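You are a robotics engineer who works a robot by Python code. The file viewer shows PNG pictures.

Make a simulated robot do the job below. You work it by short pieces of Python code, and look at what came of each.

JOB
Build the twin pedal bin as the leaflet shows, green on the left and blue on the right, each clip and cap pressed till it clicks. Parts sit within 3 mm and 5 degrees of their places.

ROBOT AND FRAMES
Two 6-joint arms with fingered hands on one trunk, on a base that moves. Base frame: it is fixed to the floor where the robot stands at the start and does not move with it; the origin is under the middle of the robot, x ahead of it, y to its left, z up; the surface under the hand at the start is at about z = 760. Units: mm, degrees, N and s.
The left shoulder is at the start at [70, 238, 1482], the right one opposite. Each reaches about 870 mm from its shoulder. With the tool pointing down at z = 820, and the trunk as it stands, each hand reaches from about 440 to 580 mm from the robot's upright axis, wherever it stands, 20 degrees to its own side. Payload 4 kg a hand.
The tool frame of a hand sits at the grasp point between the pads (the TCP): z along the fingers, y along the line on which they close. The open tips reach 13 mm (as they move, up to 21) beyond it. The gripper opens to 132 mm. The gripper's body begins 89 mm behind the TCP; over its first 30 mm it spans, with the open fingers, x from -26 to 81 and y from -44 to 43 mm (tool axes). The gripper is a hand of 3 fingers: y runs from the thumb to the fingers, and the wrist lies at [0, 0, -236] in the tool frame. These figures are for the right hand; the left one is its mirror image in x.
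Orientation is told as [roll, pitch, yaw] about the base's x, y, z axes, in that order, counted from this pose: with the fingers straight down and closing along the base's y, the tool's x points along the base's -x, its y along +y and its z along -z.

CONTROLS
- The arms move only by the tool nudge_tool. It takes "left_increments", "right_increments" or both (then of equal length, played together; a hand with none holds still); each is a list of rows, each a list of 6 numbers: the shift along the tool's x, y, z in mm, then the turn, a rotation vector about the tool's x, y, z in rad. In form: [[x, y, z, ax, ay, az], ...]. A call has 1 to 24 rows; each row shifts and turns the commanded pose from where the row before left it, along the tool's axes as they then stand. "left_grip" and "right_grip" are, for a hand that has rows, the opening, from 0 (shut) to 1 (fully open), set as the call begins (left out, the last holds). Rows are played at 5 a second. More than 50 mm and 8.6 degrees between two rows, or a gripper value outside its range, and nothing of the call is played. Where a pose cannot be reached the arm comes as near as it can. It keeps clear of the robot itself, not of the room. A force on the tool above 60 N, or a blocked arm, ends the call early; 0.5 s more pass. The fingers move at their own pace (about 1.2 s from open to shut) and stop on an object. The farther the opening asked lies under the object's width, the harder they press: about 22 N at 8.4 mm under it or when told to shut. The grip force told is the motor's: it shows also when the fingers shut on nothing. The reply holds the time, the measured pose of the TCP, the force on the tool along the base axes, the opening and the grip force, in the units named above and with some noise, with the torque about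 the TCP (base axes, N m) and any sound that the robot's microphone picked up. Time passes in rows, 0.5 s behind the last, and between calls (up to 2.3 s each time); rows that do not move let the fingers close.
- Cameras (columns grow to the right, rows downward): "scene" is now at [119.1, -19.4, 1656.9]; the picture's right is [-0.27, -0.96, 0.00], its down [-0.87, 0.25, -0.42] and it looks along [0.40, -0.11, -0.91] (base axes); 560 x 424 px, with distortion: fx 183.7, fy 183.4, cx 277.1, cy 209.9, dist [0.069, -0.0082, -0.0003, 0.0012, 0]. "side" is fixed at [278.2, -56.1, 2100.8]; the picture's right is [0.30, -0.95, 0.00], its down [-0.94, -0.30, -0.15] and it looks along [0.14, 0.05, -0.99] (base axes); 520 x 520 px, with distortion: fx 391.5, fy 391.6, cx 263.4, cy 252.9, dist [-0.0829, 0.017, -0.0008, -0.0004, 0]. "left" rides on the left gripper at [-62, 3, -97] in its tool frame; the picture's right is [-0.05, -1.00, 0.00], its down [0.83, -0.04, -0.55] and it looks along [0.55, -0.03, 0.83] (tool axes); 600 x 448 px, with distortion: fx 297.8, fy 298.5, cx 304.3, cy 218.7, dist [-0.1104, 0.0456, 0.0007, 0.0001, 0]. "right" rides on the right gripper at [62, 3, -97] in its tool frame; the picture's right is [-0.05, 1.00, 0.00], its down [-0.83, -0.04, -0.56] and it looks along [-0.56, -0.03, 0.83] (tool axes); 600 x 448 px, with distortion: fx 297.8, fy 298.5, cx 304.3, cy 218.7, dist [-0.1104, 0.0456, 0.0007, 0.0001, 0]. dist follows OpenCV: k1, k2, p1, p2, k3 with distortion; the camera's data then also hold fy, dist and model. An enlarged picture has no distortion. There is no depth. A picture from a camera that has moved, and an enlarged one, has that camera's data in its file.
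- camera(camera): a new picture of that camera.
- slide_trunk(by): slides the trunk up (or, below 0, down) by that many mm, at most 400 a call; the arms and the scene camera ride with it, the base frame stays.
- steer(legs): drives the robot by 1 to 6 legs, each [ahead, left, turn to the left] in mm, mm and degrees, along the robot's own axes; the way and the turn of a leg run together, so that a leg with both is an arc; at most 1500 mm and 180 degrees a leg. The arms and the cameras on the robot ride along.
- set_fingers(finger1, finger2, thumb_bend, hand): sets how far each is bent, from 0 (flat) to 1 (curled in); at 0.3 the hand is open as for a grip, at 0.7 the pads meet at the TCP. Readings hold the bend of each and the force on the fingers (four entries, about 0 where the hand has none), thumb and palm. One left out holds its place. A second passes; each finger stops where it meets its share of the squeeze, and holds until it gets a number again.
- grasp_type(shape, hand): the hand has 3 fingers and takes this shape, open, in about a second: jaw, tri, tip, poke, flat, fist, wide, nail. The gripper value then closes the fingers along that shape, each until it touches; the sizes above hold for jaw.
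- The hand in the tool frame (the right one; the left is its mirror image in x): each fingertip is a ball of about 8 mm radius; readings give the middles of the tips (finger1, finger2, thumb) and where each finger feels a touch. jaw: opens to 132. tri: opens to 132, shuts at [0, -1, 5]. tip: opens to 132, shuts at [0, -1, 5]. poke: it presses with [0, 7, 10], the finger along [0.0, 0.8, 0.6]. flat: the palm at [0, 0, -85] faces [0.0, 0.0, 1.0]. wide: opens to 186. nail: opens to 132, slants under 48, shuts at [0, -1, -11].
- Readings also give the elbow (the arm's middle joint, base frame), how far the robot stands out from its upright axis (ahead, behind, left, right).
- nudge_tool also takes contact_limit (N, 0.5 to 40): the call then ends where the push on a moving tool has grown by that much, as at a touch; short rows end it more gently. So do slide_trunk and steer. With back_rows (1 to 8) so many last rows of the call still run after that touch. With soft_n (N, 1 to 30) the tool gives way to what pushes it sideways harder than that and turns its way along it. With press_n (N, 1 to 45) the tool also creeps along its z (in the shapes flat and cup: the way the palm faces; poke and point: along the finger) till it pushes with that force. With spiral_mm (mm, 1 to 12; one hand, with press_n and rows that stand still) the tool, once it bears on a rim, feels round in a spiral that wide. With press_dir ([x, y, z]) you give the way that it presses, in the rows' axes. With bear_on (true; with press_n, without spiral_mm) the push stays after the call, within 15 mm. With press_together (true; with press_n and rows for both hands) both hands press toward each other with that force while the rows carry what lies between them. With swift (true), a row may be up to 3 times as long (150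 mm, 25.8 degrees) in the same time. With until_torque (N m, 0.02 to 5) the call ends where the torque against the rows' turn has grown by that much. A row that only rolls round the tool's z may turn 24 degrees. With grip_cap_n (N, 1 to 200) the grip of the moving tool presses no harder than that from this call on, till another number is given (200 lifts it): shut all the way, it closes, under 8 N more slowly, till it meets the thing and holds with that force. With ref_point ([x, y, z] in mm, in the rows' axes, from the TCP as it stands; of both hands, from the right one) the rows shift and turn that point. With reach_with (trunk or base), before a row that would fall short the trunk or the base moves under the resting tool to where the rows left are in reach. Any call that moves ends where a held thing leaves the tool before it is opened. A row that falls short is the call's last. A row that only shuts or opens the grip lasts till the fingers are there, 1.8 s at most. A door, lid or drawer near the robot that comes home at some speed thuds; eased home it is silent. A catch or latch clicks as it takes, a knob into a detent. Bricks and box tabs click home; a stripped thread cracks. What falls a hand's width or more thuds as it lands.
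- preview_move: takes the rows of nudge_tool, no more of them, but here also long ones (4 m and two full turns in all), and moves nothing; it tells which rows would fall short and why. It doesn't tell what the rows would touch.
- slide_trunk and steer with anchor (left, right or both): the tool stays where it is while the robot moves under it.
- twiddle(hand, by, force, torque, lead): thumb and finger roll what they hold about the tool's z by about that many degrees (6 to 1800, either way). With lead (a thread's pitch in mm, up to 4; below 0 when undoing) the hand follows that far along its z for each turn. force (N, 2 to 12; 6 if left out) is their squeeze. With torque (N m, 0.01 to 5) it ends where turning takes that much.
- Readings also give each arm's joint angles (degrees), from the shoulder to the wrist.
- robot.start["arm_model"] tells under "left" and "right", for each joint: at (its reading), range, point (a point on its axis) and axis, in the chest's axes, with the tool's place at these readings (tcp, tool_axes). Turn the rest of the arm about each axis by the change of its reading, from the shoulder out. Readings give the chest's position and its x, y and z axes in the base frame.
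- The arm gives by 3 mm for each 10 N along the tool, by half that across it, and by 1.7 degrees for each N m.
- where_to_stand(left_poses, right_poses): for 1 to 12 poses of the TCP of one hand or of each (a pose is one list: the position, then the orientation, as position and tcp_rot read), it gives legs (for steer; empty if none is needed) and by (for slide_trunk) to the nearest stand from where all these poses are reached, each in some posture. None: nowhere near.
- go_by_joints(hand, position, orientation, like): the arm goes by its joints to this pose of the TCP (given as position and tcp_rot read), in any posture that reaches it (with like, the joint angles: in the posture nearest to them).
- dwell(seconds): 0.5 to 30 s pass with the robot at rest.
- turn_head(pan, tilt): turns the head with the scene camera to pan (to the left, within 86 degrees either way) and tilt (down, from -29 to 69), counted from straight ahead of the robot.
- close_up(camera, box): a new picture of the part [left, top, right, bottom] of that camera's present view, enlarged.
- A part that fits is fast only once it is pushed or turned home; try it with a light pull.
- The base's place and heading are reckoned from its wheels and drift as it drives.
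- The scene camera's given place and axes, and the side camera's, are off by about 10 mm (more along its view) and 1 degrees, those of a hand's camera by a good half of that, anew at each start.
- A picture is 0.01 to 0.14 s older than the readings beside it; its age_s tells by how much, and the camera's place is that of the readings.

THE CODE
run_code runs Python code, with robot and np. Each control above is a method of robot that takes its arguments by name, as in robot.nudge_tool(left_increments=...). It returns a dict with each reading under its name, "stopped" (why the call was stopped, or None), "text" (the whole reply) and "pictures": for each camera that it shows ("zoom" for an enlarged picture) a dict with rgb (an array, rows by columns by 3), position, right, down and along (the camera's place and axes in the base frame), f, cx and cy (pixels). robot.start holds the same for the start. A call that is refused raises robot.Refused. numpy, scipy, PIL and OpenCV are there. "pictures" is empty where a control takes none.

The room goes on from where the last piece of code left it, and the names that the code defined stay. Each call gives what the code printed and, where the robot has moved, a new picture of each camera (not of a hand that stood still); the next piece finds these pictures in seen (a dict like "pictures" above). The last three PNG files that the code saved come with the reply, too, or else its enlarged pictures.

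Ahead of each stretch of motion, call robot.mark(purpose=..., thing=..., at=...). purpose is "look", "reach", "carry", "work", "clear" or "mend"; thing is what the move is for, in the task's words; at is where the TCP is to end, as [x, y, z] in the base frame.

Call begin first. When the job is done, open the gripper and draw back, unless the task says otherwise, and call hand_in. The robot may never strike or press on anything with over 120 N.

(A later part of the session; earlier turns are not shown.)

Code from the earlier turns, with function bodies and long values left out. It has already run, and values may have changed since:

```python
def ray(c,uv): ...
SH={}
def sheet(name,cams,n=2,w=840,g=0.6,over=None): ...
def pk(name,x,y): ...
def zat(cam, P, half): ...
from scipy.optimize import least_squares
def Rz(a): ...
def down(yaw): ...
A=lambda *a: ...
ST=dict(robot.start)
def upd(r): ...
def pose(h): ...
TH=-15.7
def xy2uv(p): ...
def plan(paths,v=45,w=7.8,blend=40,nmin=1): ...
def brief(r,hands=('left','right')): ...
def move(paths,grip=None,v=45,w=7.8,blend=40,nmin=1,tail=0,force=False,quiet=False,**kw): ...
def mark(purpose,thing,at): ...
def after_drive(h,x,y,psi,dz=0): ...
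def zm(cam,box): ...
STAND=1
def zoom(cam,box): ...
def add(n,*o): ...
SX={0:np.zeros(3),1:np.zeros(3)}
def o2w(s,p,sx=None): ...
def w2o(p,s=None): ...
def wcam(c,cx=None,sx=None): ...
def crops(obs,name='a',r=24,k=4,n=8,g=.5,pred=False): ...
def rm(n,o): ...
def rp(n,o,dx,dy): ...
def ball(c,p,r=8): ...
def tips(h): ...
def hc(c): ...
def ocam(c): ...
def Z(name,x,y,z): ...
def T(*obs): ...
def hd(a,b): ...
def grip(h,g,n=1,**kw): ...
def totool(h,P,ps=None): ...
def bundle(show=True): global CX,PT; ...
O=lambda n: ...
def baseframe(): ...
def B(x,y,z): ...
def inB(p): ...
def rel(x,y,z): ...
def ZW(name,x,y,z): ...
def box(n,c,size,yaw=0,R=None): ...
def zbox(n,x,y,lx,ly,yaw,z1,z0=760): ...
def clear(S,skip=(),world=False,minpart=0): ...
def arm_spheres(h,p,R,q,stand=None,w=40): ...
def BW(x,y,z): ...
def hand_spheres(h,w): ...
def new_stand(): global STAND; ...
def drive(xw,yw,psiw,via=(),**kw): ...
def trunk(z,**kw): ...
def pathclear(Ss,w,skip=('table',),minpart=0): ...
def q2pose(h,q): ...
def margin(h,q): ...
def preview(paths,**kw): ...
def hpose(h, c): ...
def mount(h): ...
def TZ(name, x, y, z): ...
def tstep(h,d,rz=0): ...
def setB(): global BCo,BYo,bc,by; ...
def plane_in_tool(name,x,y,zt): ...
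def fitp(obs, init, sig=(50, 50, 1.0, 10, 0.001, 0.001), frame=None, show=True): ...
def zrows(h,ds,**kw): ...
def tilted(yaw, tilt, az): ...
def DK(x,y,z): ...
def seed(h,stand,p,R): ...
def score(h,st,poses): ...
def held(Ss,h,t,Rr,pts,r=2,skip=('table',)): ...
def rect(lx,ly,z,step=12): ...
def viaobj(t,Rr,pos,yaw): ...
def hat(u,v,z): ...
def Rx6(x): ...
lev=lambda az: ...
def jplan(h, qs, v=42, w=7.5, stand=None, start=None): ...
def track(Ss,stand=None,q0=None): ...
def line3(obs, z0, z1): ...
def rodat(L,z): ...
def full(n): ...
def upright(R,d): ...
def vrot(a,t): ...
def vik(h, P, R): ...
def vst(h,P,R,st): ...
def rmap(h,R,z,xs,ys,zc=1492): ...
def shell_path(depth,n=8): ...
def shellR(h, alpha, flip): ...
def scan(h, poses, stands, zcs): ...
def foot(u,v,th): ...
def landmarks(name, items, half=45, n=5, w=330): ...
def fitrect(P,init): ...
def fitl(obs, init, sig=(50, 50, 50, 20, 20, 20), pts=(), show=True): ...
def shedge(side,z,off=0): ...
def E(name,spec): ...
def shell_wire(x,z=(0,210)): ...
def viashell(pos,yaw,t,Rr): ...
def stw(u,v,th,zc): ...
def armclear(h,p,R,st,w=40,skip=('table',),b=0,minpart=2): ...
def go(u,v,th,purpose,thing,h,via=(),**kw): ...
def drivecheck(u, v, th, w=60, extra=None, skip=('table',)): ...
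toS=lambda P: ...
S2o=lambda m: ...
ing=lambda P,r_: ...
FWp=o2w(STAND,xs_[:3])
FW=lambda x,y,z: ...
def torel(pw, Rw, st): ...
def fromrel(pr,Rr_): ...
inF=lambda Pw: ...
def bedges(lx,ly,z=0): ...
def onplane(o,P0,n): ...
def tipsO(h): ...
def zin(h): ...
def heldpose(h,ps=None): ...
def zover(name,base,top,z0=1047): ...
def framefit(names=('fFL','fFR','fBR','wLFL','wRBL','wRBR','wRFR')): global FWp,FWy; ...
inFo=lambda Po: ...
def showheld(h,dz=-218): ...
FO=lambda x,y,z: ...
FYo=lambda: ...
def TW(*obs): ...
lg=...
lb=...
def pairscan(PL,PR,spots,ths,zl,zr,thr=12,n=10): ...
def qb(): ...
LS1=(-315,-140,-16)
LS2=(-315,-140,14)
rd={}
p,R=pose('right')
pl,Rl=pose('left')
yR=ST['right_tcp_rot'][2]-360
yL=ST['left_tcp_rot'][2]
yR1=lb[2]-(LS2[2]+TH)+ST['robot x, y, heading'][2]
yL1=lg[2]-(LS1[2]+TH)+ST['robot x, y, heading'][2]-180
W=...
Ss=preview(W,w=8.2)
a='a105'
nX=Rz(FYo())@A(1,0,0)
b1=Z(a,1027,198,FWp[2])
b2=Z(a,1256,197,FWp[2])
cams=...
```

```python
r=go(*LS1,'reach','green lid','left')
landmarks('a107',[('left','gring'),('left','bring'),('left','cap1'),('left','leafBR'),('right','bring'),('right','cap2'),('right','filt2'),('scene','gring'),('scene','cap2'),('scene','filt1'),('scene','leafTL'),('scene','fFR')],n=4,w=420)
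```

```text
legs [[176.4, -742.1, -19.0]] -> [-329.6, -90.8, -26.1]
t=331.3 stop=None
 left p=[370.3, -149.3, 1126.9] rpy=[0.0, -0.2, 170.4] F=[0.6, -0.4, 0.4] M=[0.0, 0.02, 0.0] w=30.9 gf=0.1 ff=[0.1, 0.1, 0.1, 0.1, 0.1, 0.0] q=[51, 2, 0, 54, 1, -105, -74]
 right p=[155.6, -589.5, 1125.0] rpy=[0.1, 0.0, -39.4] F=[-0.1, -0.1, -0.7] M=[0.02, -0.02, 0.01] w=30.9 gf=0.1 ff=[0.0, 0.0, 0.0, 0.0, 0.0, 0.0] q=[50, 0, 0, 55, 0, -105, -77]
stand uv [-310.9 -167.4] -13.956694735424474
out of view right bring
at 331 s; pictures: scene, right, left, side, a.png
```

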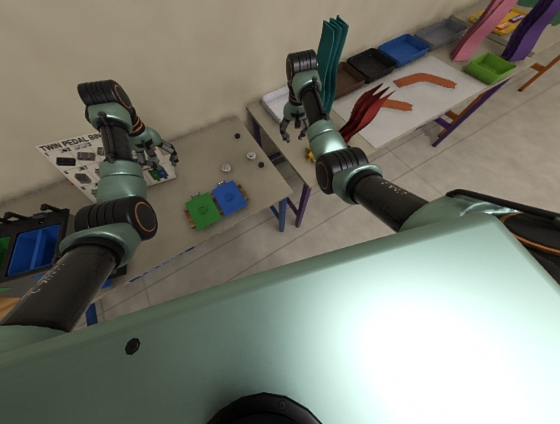

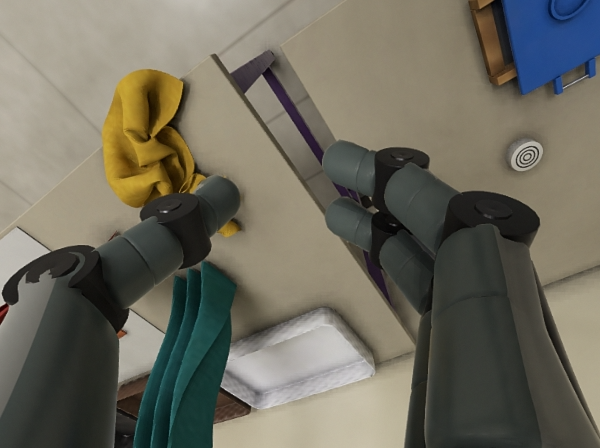

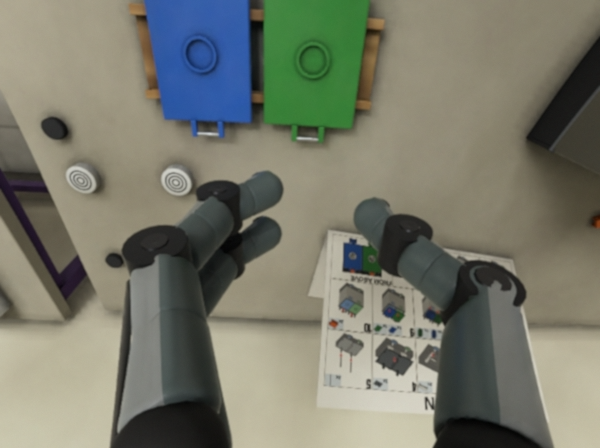

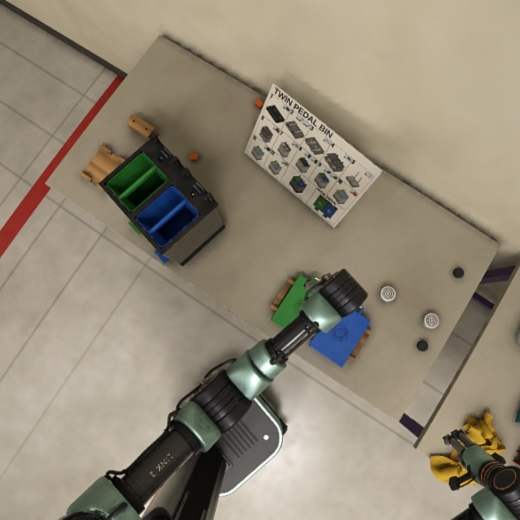

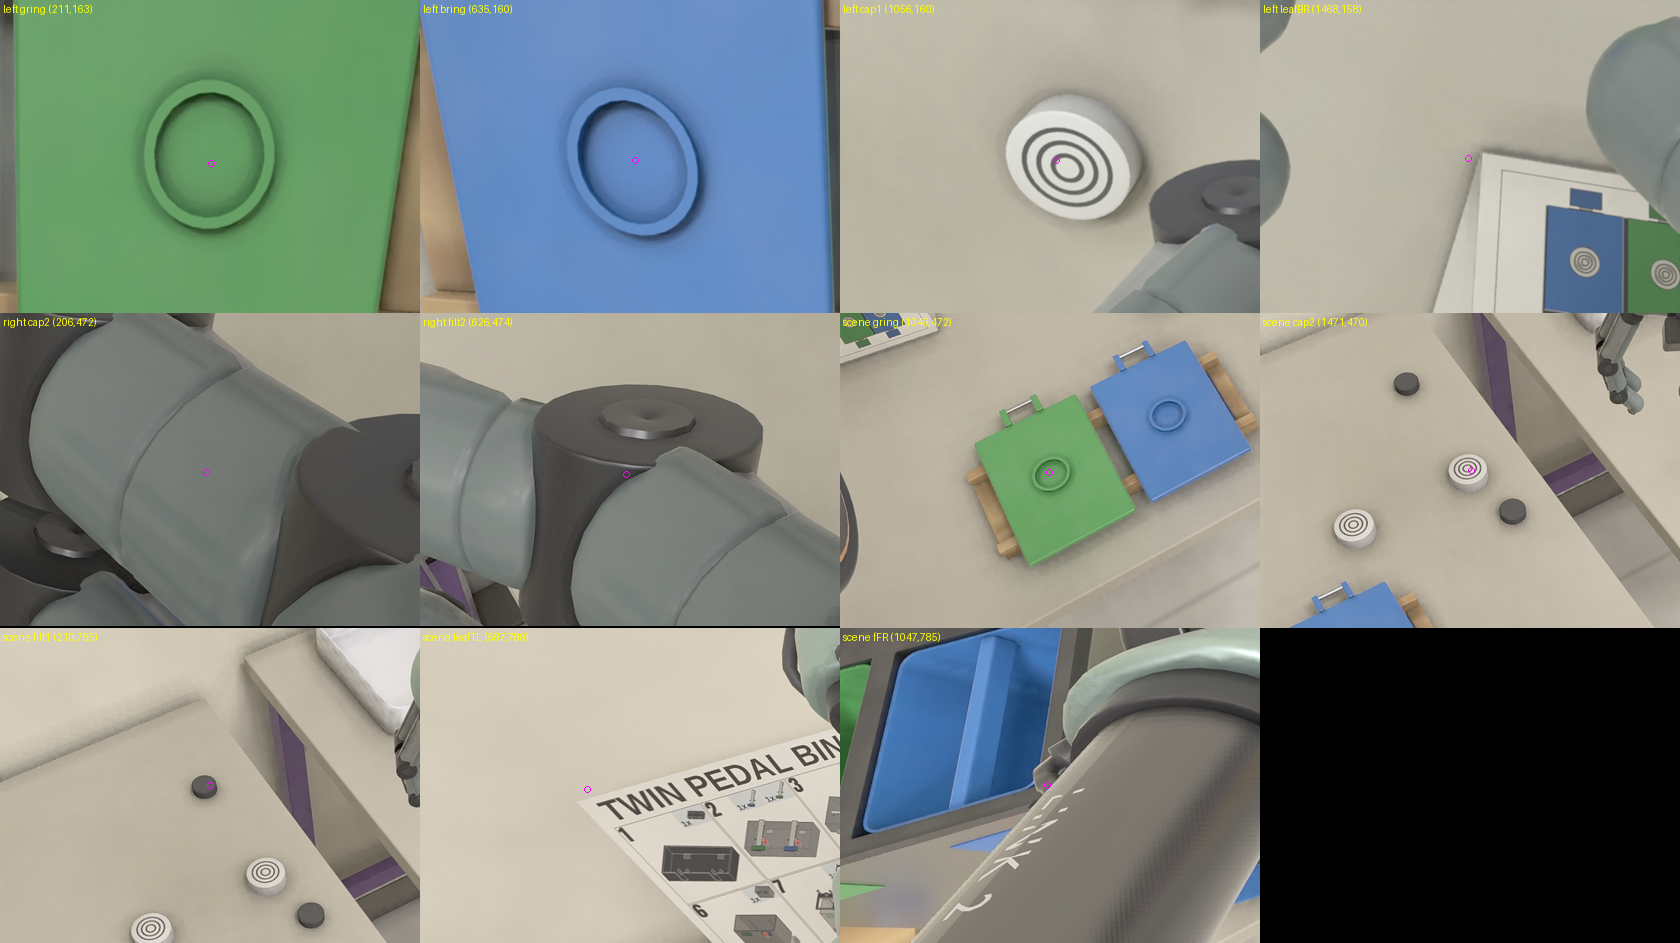

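```python
a='a107'
add('gring',(a,209,155),(a,1051,473)); add('bring',(a,632,162),(a,1168,414)); add('cap1',(a,1066,166),(a,1353,524)); add('leafBR',(a,1483,154)); add('leafb',(a,1585,262)); add('cap2',(a,1467,468)); add('filt1',(a,204,785)); add('filt2',(a,1513,510)); add('leafTL',(a,578,802))
qb()
print(O('gring'),pose('left')[0], xy2uv(o2w(STAND,pose('right')[0])))
mark('reach','green lid',O('gring')+A(0,0,95))
r=upd(robot.grasp_type(shape='nail',hand='left')); print(r['left_fingertips'],r['left_gripper_width'])
r=trunk(1265); brief(r)
```

```text
stand 11 [-10.6  28.9  -4.8] rms 0.79 pose noise max [0.5 0.4 0.9 0.1 0.1 0.1]
[ 338.2 -137.5  797.6] [ 370.3 -149.3 1126.9] [ 259.8 -550. ]
[[-11.8, 73.7, 6.5], [12.5, 72.7, 5.6], [-0.3, -73.6, 5.2]] 131.6
chest [-322.6, -89.6, 1265.3] None
t=335.6 stop=None
 left p=[371.2, -149.2, 899.6] rpy=[0.0, -0.2, 170.4] F=[1.1, 1.0, 0.7] M=[0.0, -0.01, -0.01] w=131.7 gf=0.2 ff=[0.0, 0.1, 0.0, 0.0, 0.0, 0.0] q=[51, 2, 0, 54, 1, -105, -74]
 right p=[154.6, -590.0, 898.5] rpy=[0.1, 0.0, -39.4] F=[-0.1, -0.6, -0.4] M=[0.02, 0.0, -0.02] w=30.9 gf=0.1 ff=[0.0, 0.1, 0.1, 0.1, 0.0, 0.0] q=[50, 0, 0, 55, 0, -105, -77]
at 336 s; pictures: scene, right, left, side
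```

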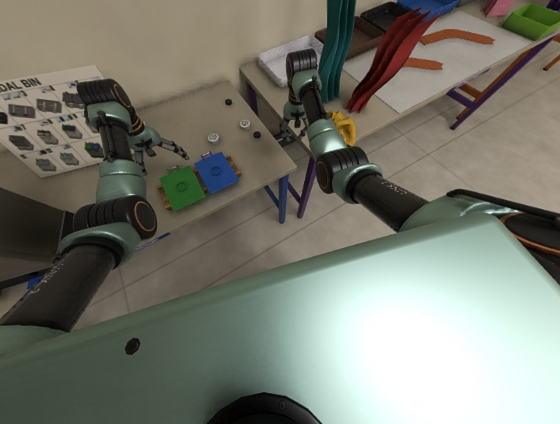

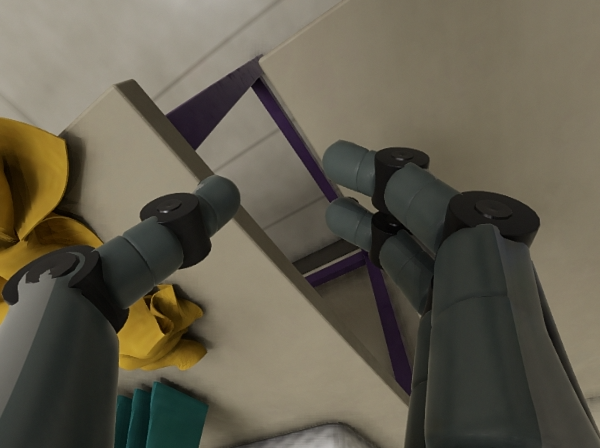

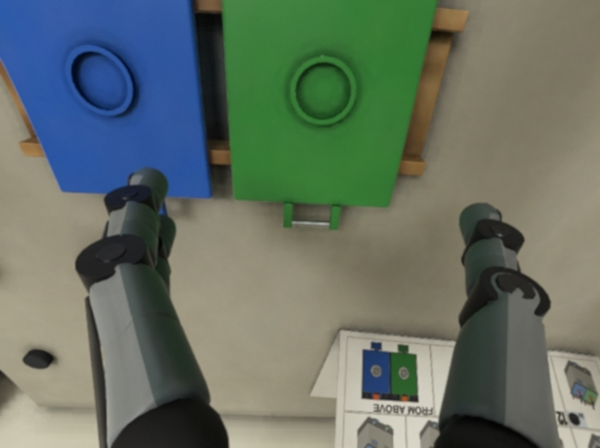

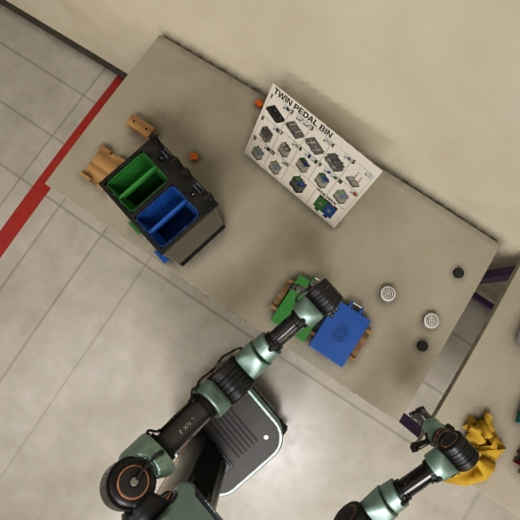

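```python
cams=[zm('left',[270,45,380,135]),zm('left',[215,165,405,260]),zat('scene',O('gring'),120)]
sheet('a',cams,2,800,0.6); SH['a108']=SH['a']
```

```text
at 336 s; pictures: a.png
```

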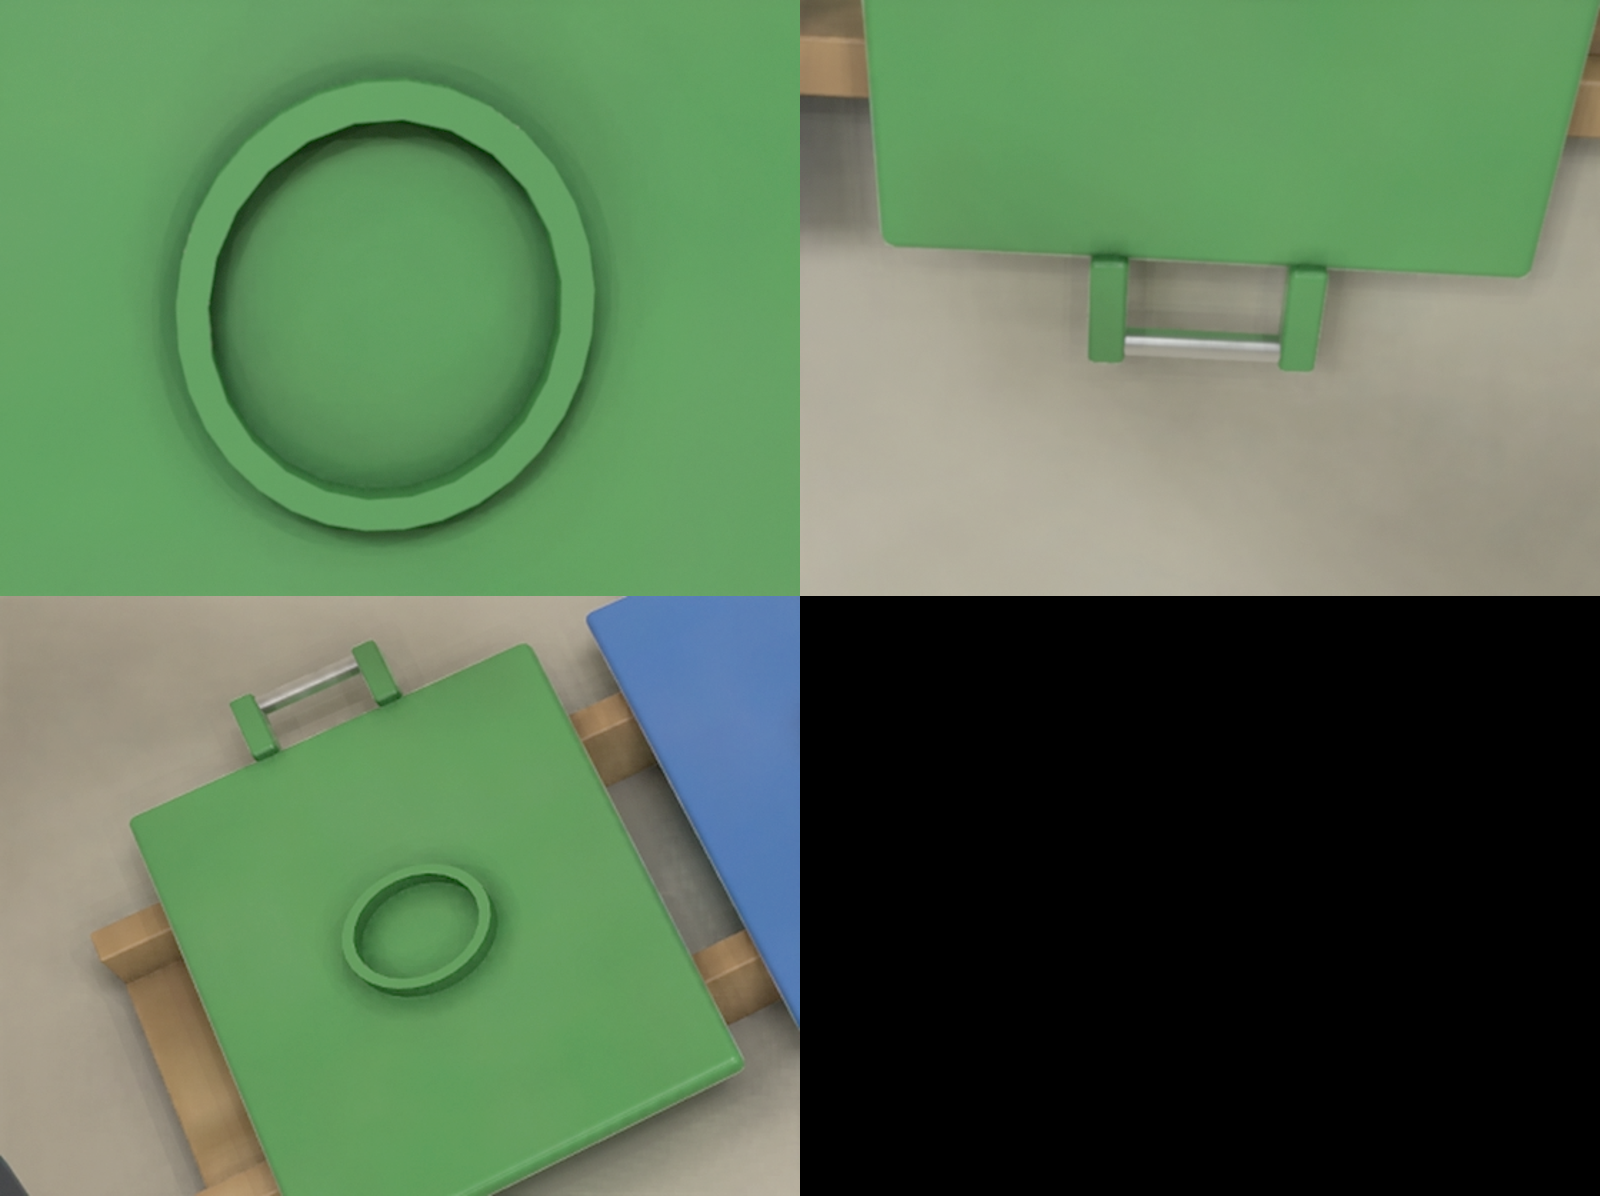

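```python
def fitm(lines,circ,init,sig=(50,50,50,20,20,20),pts=(),show=True):
    # circ: (radius,z,(sheet,x,y)): the pixel lies on that circle round the model's z axis
    def rr(o):
        c,uv=pk(*o); c=ocam(c); return c['position'],ray(c,uv)
    Ls=[(np.array(a,float),np.array(b,float),*rr(o)) for a,b,o in lines]; Cs=[(r_,z,*rr(o)) for r_,z,o in circ]; Ps=[(np.array(m,float),*rr(o)) for m,o in pts]
    x0=np.array(init,float)
    def res(x):
        R=Rx6(x); r=[]
        for a,b,o,d in Ls: n=np.cross(R@(b-a),d); r.append((x[:3]+R@a-o)@n/np.linalg.norm(n))
        for r_,z,o,d in Cs:
            o2=R.T@(o-x[:3]); d2=R.T@d; q=o2+d2*(z-o2[2])/d2[2]; rad=np.r_[q[:2]/np.linalg.norm(q[:2]),0]; n=np.cross(np.cross(A(0,0,1),rad),d2)
            r.append((np.linalg.norm(q[:2])-r_)*abs(n@rad)/np.linalg.norm(n))
        for m,o,d in Ps:
            v=x[:3]+R@m-o; e1=np.cross(d,A(0,1,0.01)); e1/=np.linalg.norm(e1); r+=[v@e1,v@np.cross(d,e1)/np.linalg.norm(d)]
        return np.r_[np.array(r)/0.4,(x-x0)/sig]
    s=least_squares(res,x0,loss='soft_l1',f_scale=2); sd=np.sqrt(np.diag(np.linalg.pinv(s.jac.T@s.jac)))
    if show: print('fit',s.x,'+-',np.round(sd,2),'\n res',np.round(s.fun[:-6]*0.4,1).tolist())
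    return s.x
C=lambda name,r_,z,ps:[(r_,z,(name,x,y)) for x,y in ps]
el=bedges(181.8,132.4,-6.5); el['pin']=((108.7,-16,-4.7),(108.7,16,-4.7))
a='a108'
xl=fitm(E(a,[(el['R'],[(864,20),(881,225)]),(el['L'],[(1596,20),(1534,255)]),(el['B'],[(910,247),(1500,276)]),(el['pin'],[(1130,342),(1275,348)])]),
        C(a,22.1,0,[(177,305),(594,300),(400,79),(380,531),(240,147),(540,148),(228,458),(530,460)]),(*O('gring'),lg[2]-SX[STAND][2],0,0),sig=(50,50,50,20,.1,.1))
print(T((a,386,305),(a,417,927)))
R=down(xl[3]+180); hov=xl[:3]-R@A(0,0.8,0)+A(0,0,14)
mark('reach','green lid',hov-A(0,0,20))
r=move({'left':[(hov+A(0,0,25),R,15),(hov,R)]},grip={'left':0.365},v=16,tail=1)
print(r['left_fingertips'])
cams=[full('left'),zat('scene',O('gring')+A(0,0,10),60)]
sheet('a',cams,2,800,0.6); SH['a109']=SH['a']
```

```text
fit [ 338.2 -137.   796.5  -10.3   -0.    -0. ] +- [0.2 0.2 0.6 0.2 0.1 0.1] 
 res [-0.2, -0.4, 0.3, 0.6, -0.2, -0.3, 1.1, 0.9, -0.1, 0.1, 0.3, 0.1, 0.2, 0.2, -0.2, -0.1]
(array([ 336.2, -137.3,  799.3]), [0.47210548448670336, 0.47210548448672357])
t=337.9 stop=None
 left p=[338.6, -135.7, 808.9] rpy=[0.1, -0.3, 169.9] F=[-0.5, -0.3, 0.4] M=[0.0, -0.01, -0.02] w=49.0 gf=0.0 ff=[0.0, 0.0, 0.1, 0.0, 0.1, 0.1] q=[40, 1, 0, 58, 1, -97, -75]
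 NOTE left joints allow a turn about the tool's z of: [90.0, -240.0]
[[-12.5, 32.1, -10.8], [11.3, 31.7, -10.5], [0.2, -33.7, -12.0]]
at 338 s; pictures: scene, left, side, a.png
```

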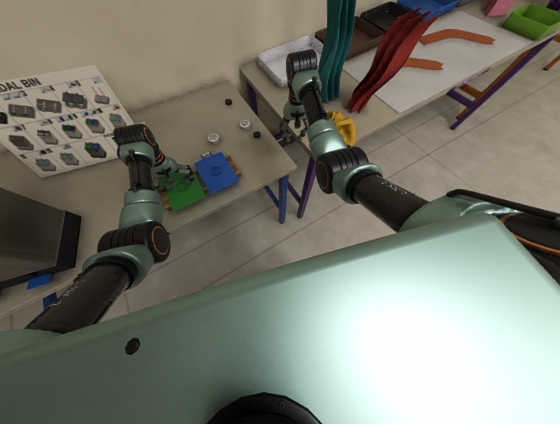

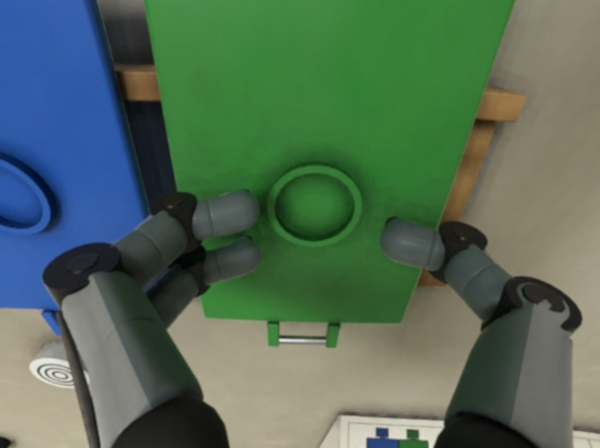

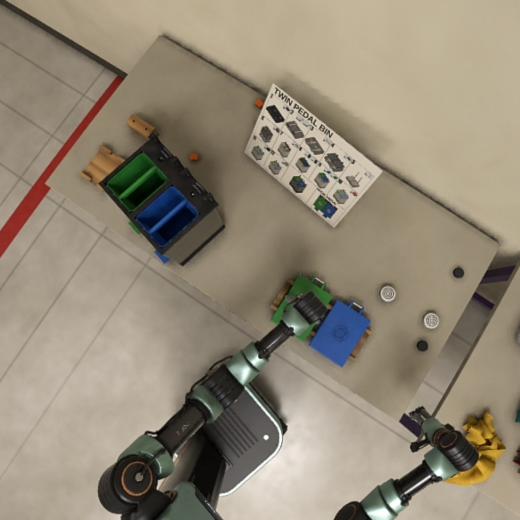

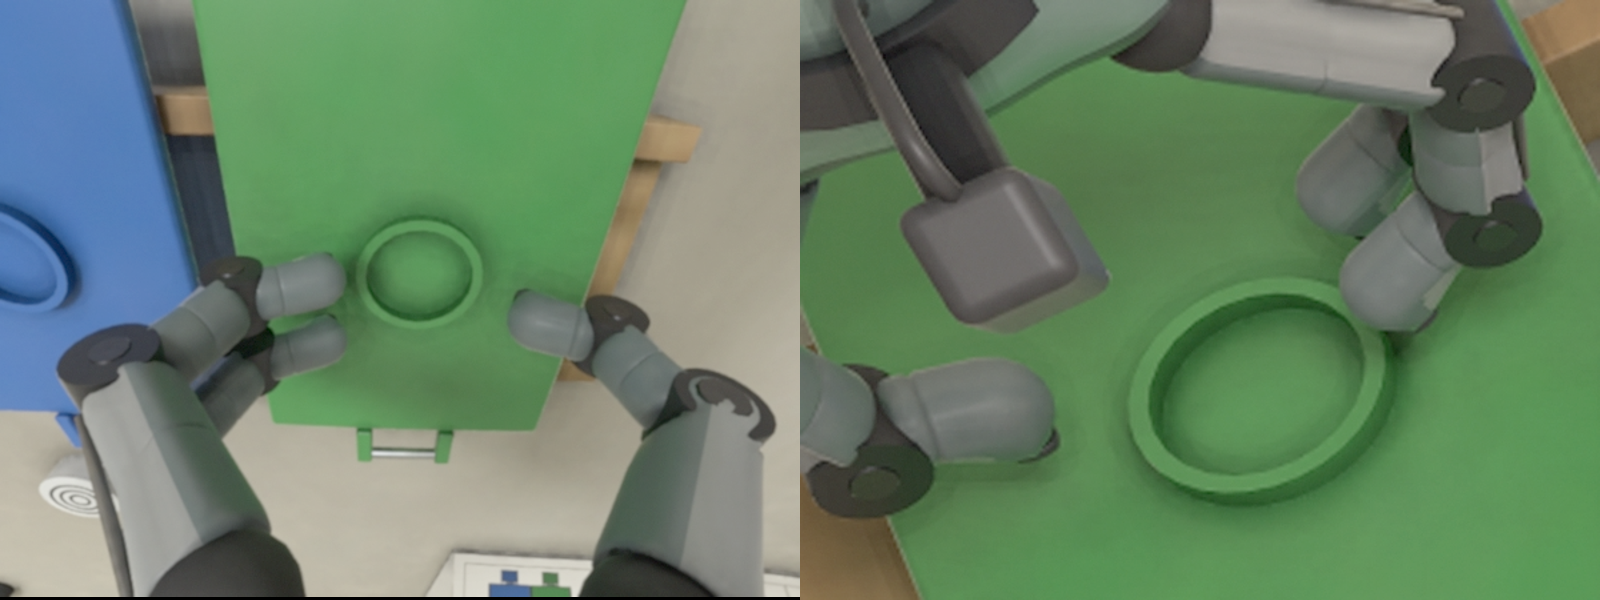

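```python
a='a109'
xl2=fitm(E(a,[(el['R'],[(195,20),(232,230),(271,410)]),(el['L'],[(678,20),(592,280),(541,415)]),(el['B'],[(290,424),(520,430)]),(el['pin'],[(376,452),(432,454)])]),
        C(a,22.1,0,[(356,274),(482,274),(421,218),(418,328)]),xl,sig=(50,50,50,20,.1,.1))
print('ring in tool',totool('left',xl2[:3]))
print('tri',T((a,419,272),(a,1260,384)), 'thumb',T((a,539,320),(a,1005,410)),tipsO('left')[2],'near finger',T((a,316,282),(a,1388,283)),tipsO('left')[0])
```

```text
fit [ 339.  -137.1  797.2  -10.2   -0.1   -0. ] +- [0.4 0.2 0.3 0.2 0.1 0.1] 
 res [-0.2, 0.0, -0.5, 0.2, -0.2, 0.4, 0.0, 0.1, 0.2, 0.5, 0.2, -0.1, 0.6, 0.0]
ring in tool [ 0.7  1.3 11.7]
tri (array([ 334.1, -137.6,  801.5]), [0.7674362213578879, 0.7674362213578856]) thumb (array([ 335.9, -104.9,  829. ]), [1.198787852346618, 1.198787852346483]) [ 344.8 -102.5  820.8] near finger (array([ 322. , -165.7,  819.8]), [0.35864766704549167, 0.35864766704559226]) [ 320.7 -165.1  819.8]
at 338 s; pictures: none, as the robot has not moved
```

```python
p,R=pose('left')
mark('reach','green lid',p-A(0,0,18))
r=upd(robot.nudge_tool(left_increments=[[0.3,0.2,6,0,0,0],[0.2,0.2,5,0,0,0],[0,0,3,0,0,0]]+[[0.]*6]*6,press_n=3)); brief(r,['left'])
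print(r['left_fingertips'])
```

```text
t=340.1 stop=None
 left p=[338.7, -137.3, 790.2] rpy=[0.4, -0.1, 169.9] F=[-0.3, -0.2, 3.8] M=[-0.12, 0.03, -0.02] w=48.2 gf=0.0 ff=[1.9, 1.9, 0.1, 0.0, 0.1, 0.0] q=[40, 1, 0, 54, 1, -94, -75]
 NOTE left_mean force: [-0.7, -0.01, 2.73] | left_touch: [[-10.6, 27.9, -1.0], [12.2, 27.9, -2.2], -] | right_mean force: [0.14, -0.12, 0.02] | left joints allow a turn about the tool's z of: [90.0, -240.0]
[[-12.5, 32.1, -10.8], [11.3, 31.7, -10.5], [-0.3, -32.7, -12.0]]
at 340 s; pictures: scene, left, side
```

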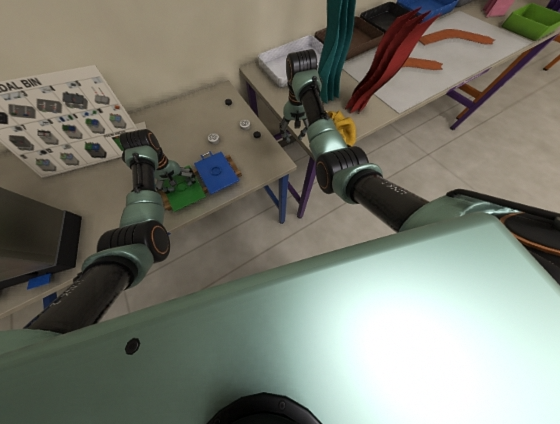

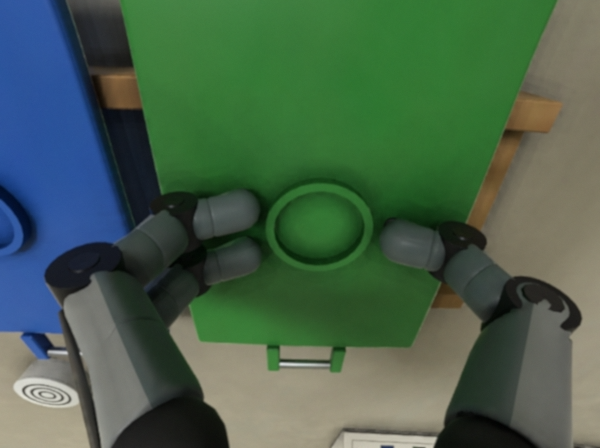

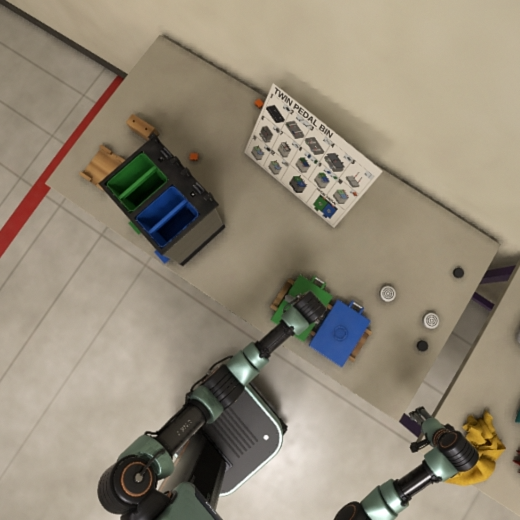

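```python
r=upd(robot.nudge_tool(left_increments=[[0,0,0.6,-0.018,0,0]]+[[0.]*6]*2,press_n=3)); brief(r,['left'])
r=grip('left',0.0,n=5,grip_cap_n=9,press_n=3)
```

```text
t=341.2 stop=None
 left p=[338.6, -137.0, 791.0] rpy=[1.1, 0.0, 169.8] F=[-0.5, 0.9, 3.6] M=[0.0, -0.04, -0.02] w=48.9 gf=0.1 ff=[0.9, 1.2, 0.0, 0.1, 1.5, 0.1] q=[40, 2, 0, 54, 2, -93, -75]
 NOTE left_mean force: [-0.55, -0.55, 3.96] | left_touch: [[-11.9, 29.0, -2.6], [11.0, 29.4, -1.9], [0.0, -30.6, -3.8]] | right_mean force: [-0.13, -0.05, -0.44] | left joints allow a turn about the tool's z of: [90.0, -240.0]
t=342.4 stop=None
 left p=[338.2, -136.0, 789.3] rpy=[1.0, 0.0, 169.8] F=[1.0, -0.1, 1.5] M=[-0.03, -0.01, 0.02] w=36.3 gf=4.7 ff=[1.8, 2.4, 0.1, 0.1, 4.5, 0.0] q=[40, 2, 0, 54, 2, -94, -75]
 NOTE left_mean force: [-0.05, -0.38, 2.71] | left_touch: [[-10.4, 20.1, -7.3], [10.0, 20.4, -6.7], [-0.4, -21.4, -8.1]] | right_mean force: [0.0, -0.06, -0.02] | left joints allow a turn about the tool's z of: [90.0, -240.0]
  tips [[-12.0, 25.8, -10.7], [11.9, 25.7, -11.2], [-0.4, -28.1, -13.4]] bend [0.64, 0.64, 0.46]
at 342 s; pictures: scene, left, side
```

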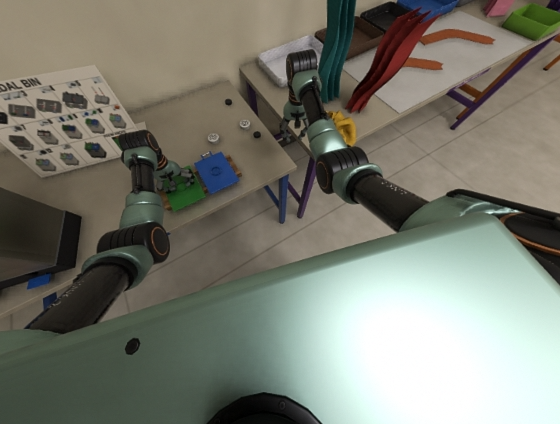

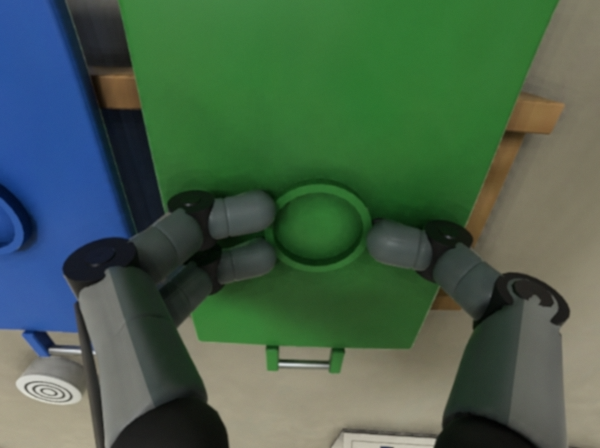

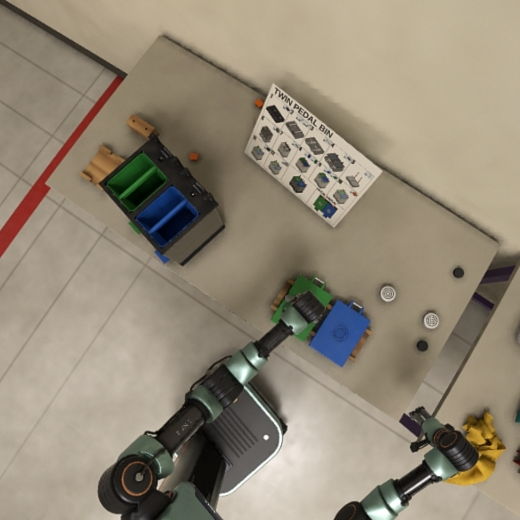

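```python
p,R=pose('left')
mark('carry','green lid',p+A(0,0,8))
r=zrows('left',[3,4,0,0,0]); brief(r,['left']); print(r['left_fingertips'])
cams=[full('left'),zat('scene',O('gring')+A(0,0,5),120)]
sheet('a',cams,2,800,0.6); SH['a110']=SH['a']
```

```text
left z 794.8 F [1.2, 0.9, -1.7] w 34.1 ['left_mean force: [0.19, 0.04, -1.33]']
t=343.7 stop=None
 left p=[337.8, -137.7, 794.8] rpy=[1.0, 0.0, 169.7] F=[1.2, 0.9, -1.7] M=[0.0, -0.04, 0.0] w=34.1 gf=8.6 ff=[3.9, 4.1, 0.1, 0.0, 7.7, 0.0] q=[39, 1, 0, 56, 2, -95, -75]
 NOTE left_mean force: [0.19, 0.04, -1.33] | left_touch: [[-6.9, 21.4, -2.8], [7.7, 21.2, -3.6], [0.2, -21.3, -3.1]] | right_mean force: [-0.02, -0.29, 0.14] | left joints allow a turn about the tool's z of: [90.0, -240.0]
[[-11.7, 24.8, -10.4], [11.8, 24.3, -9.7], [-0.5, -27.1, -12.5]]
at 344 s; pictures: scene, left, side, a.png
```

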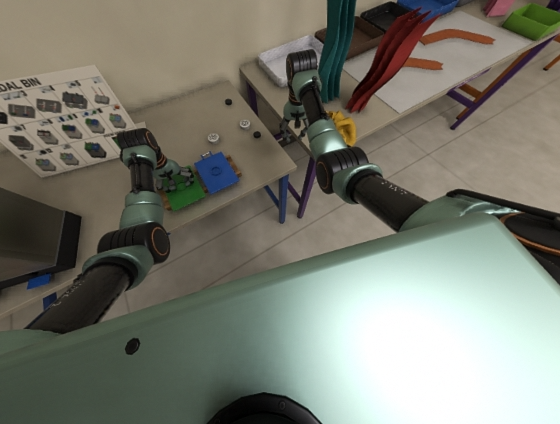

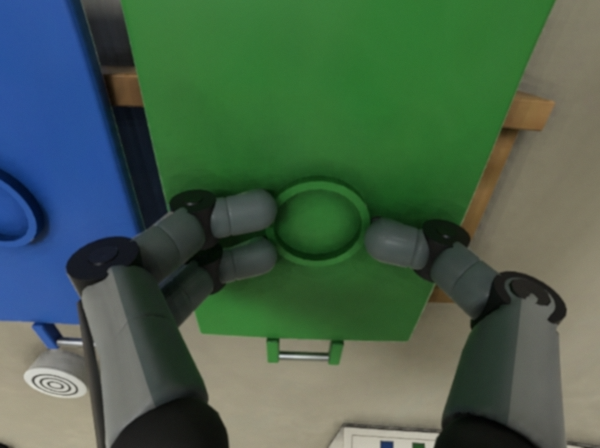

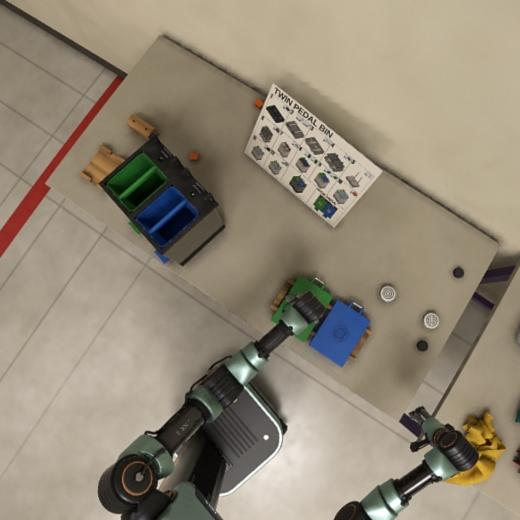

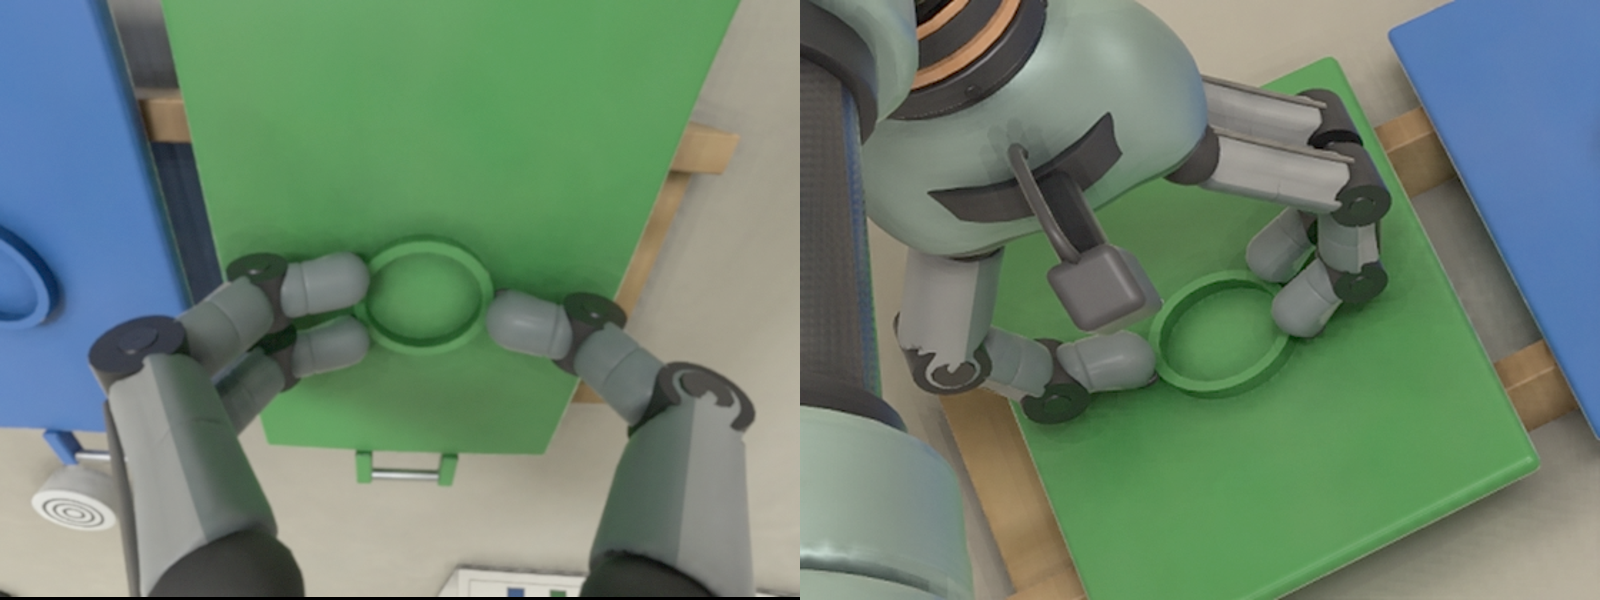

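```python
def lidpics(h,name,extra=()):
    cams=[full(h),zm(h,[245,165,395,277]),zm(h,[250,315,370,405])]+list(extra)
    sheet('a',cams,2,800,0.6); SH[name]=SH['a']
lidpics('left','a111',[zat('scene',O('gring')+A(0,0,5),45)])
```

```text
at 344 s; pictures: a.png
```

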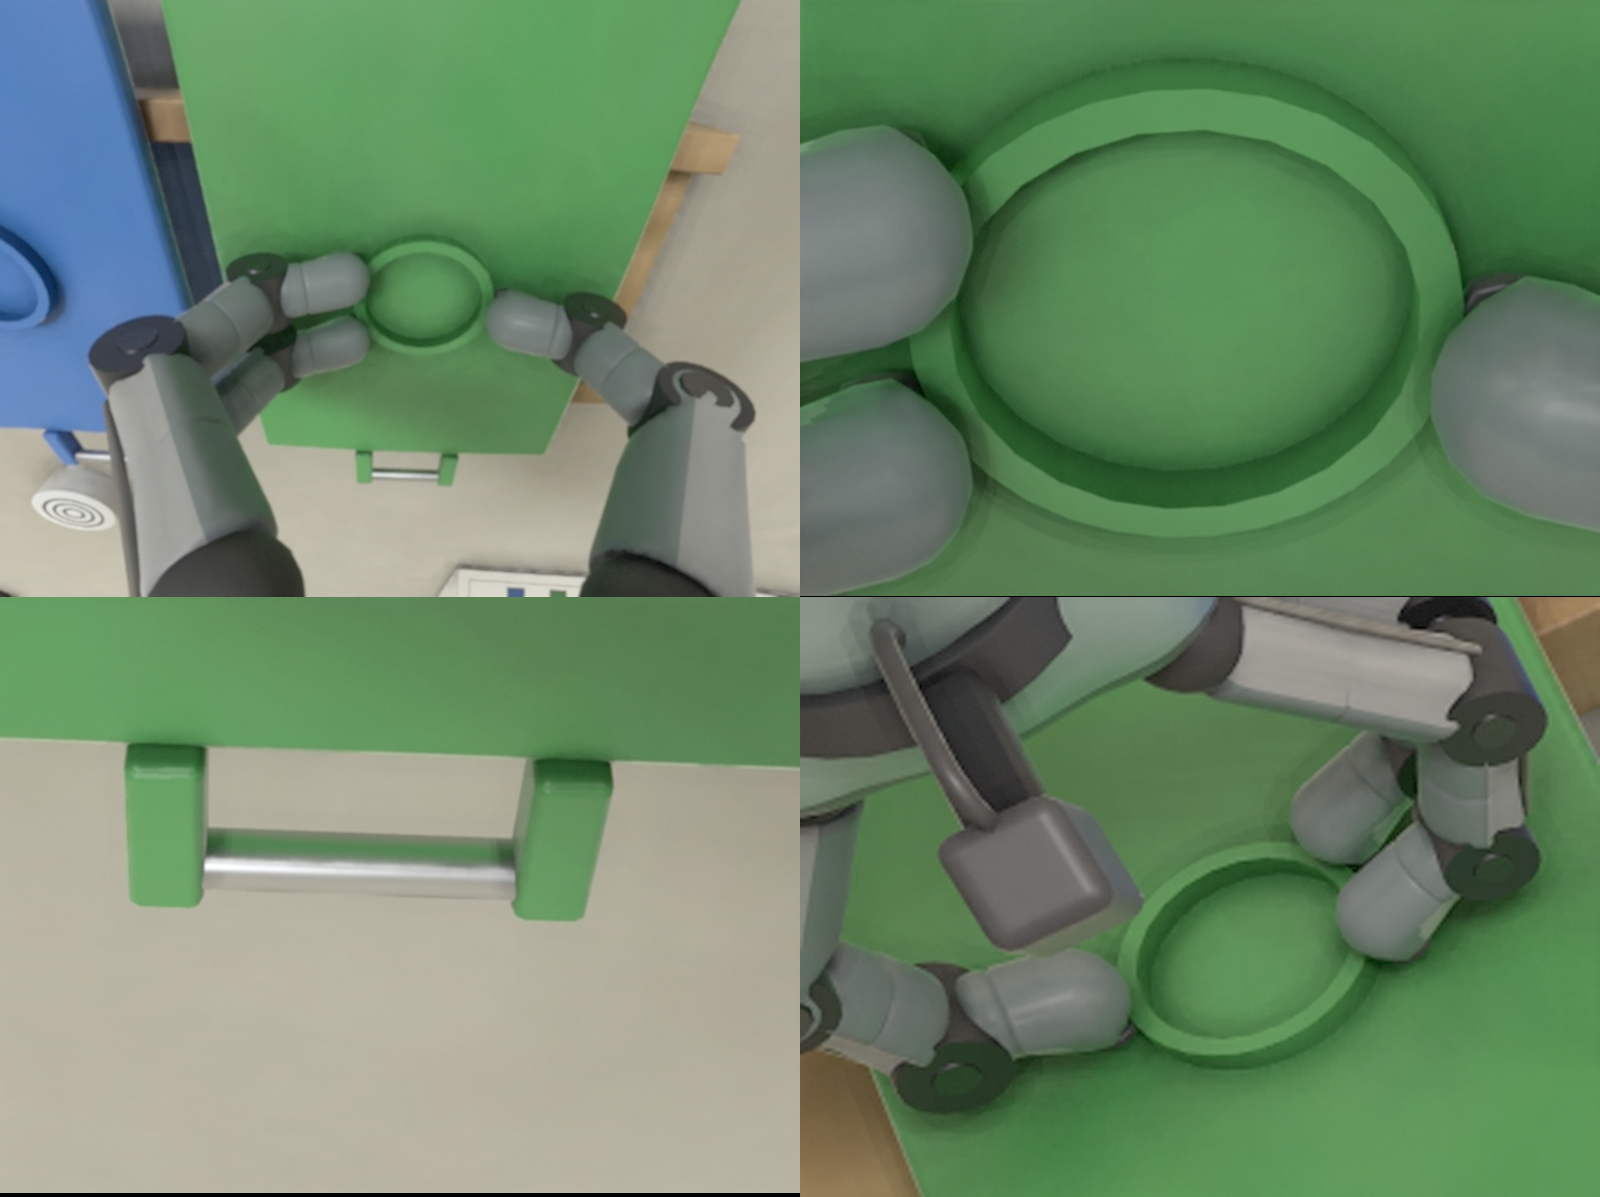

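```python
a='a111'
LN=E(a,[(el['R'],[(164,20),(215,225),(266,430)]),(el['L'],[(731,20),(628,265),(549,440)]),(el['B'],[(60,739),(350,752),(750,766)])])
CR=C(a,22.1,0,[(1190,89),(1466,315),(1185,537),(911,345),(1000,148),(1390,160),(1370,477),(1020,494)])+C(a,18.4,0,[(1190,131),(1419,318),(1185,509),(955,330)])
xl3=fitm(LN,CR,xl2,sig=(50,50,50,20,3,3))
print('ring in tool',totool('left',xl3[:3]))
inL=lambda P,x: Rx6(x).T@(P-x[:3])
nx=Rx6(xl3)[:,0]
print('ring foot front',inL(onplane((a,1190,58),xl3[:3]-22.1*nx,nx),xl3),'inner back',inL(onplane((a,1185,469),xl3[:3]+18.4*nx,nx),xl3))
print('pin',[inL(onplane((a,x,y),xl3[:3]+108.7*nx,nx),xl3) for x,y in [(360,832),(360,863),(360,894),(205,858),(515,868)]])
```

```text
fit [ 339.7 -139.1  800.1  -10.2    1.    -0.2] +- [0.3 0.2 0.3 0.3 0.2 0.4] 
 res [0.6, -0.8, -0.9, -0.2, 0.3, 1.6, 0.1, 0.4, 0.3, 0.2, 0.3, 0.1, 0.2, 0.3, 0.0, 0.0, 0.1, 0.4, 0.3, 0.3, 0.2]
ring in tool [ 2.2  1.1 -5.3]
ring foot front [-22.1  -1.2  -5.4] inner back [18.4  1.5 -4.8]
pin [array([108.7,  -0.6,  -8.3]), array([108.7,  -0.6,  -4.9]), array([108.7,  -0.5,  -1.5]), array([108.7, -16.8,  -4.8]), array([108.7,  15.7,  -4.9])]
at 344 s; pictures: none, as the robot has not moved
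```

```python
r=zrows('left',[0,4,4,0,0,0],grip_cap_n=13); brief(r,['left']); print(r['left_fingertips'])
lidpics('left','a112',[zat('scene',O('gring')+A(0,0,12),130)])
```

```text
left z 805.1 F [-0.1, -0.9, -1.6] w 33.5 ['left_mean force: [-0.15, -0.09, -1.5]']
t=345.0 stop=None
 left p=[336.9, -137.2, 805.1] rpy=[1.0, 0.0, 169.8] F=[-0.1, -0.9, -1.6] M=[0.02, 0.0, 0.0] w=33.5 gf=12.7 ff=[5.7, 5.6, 0.0, 0.0, 11.4, 0.0] q=[39, 2, 0, 57, 2, -96, -75]
 NOTE left_mean force: [-0.15, -0.09, -1.5] | left_touch: [[-6.7, 21.1, -3.6], [7.2, 20.7, -3.0], [-0.4, -21.6, -3.4]] | right_mean force: [0.03, 0.56, 0.27] | left joints allow a turn about the tool's z of: [90.0, -240.0]
[[-11.7, 24.8, -10.4], [11.8, 24.3, -9.7], [0.3, -27.5, -11.4]]
at 345 s; pictures: scene, left, side, a.png
```

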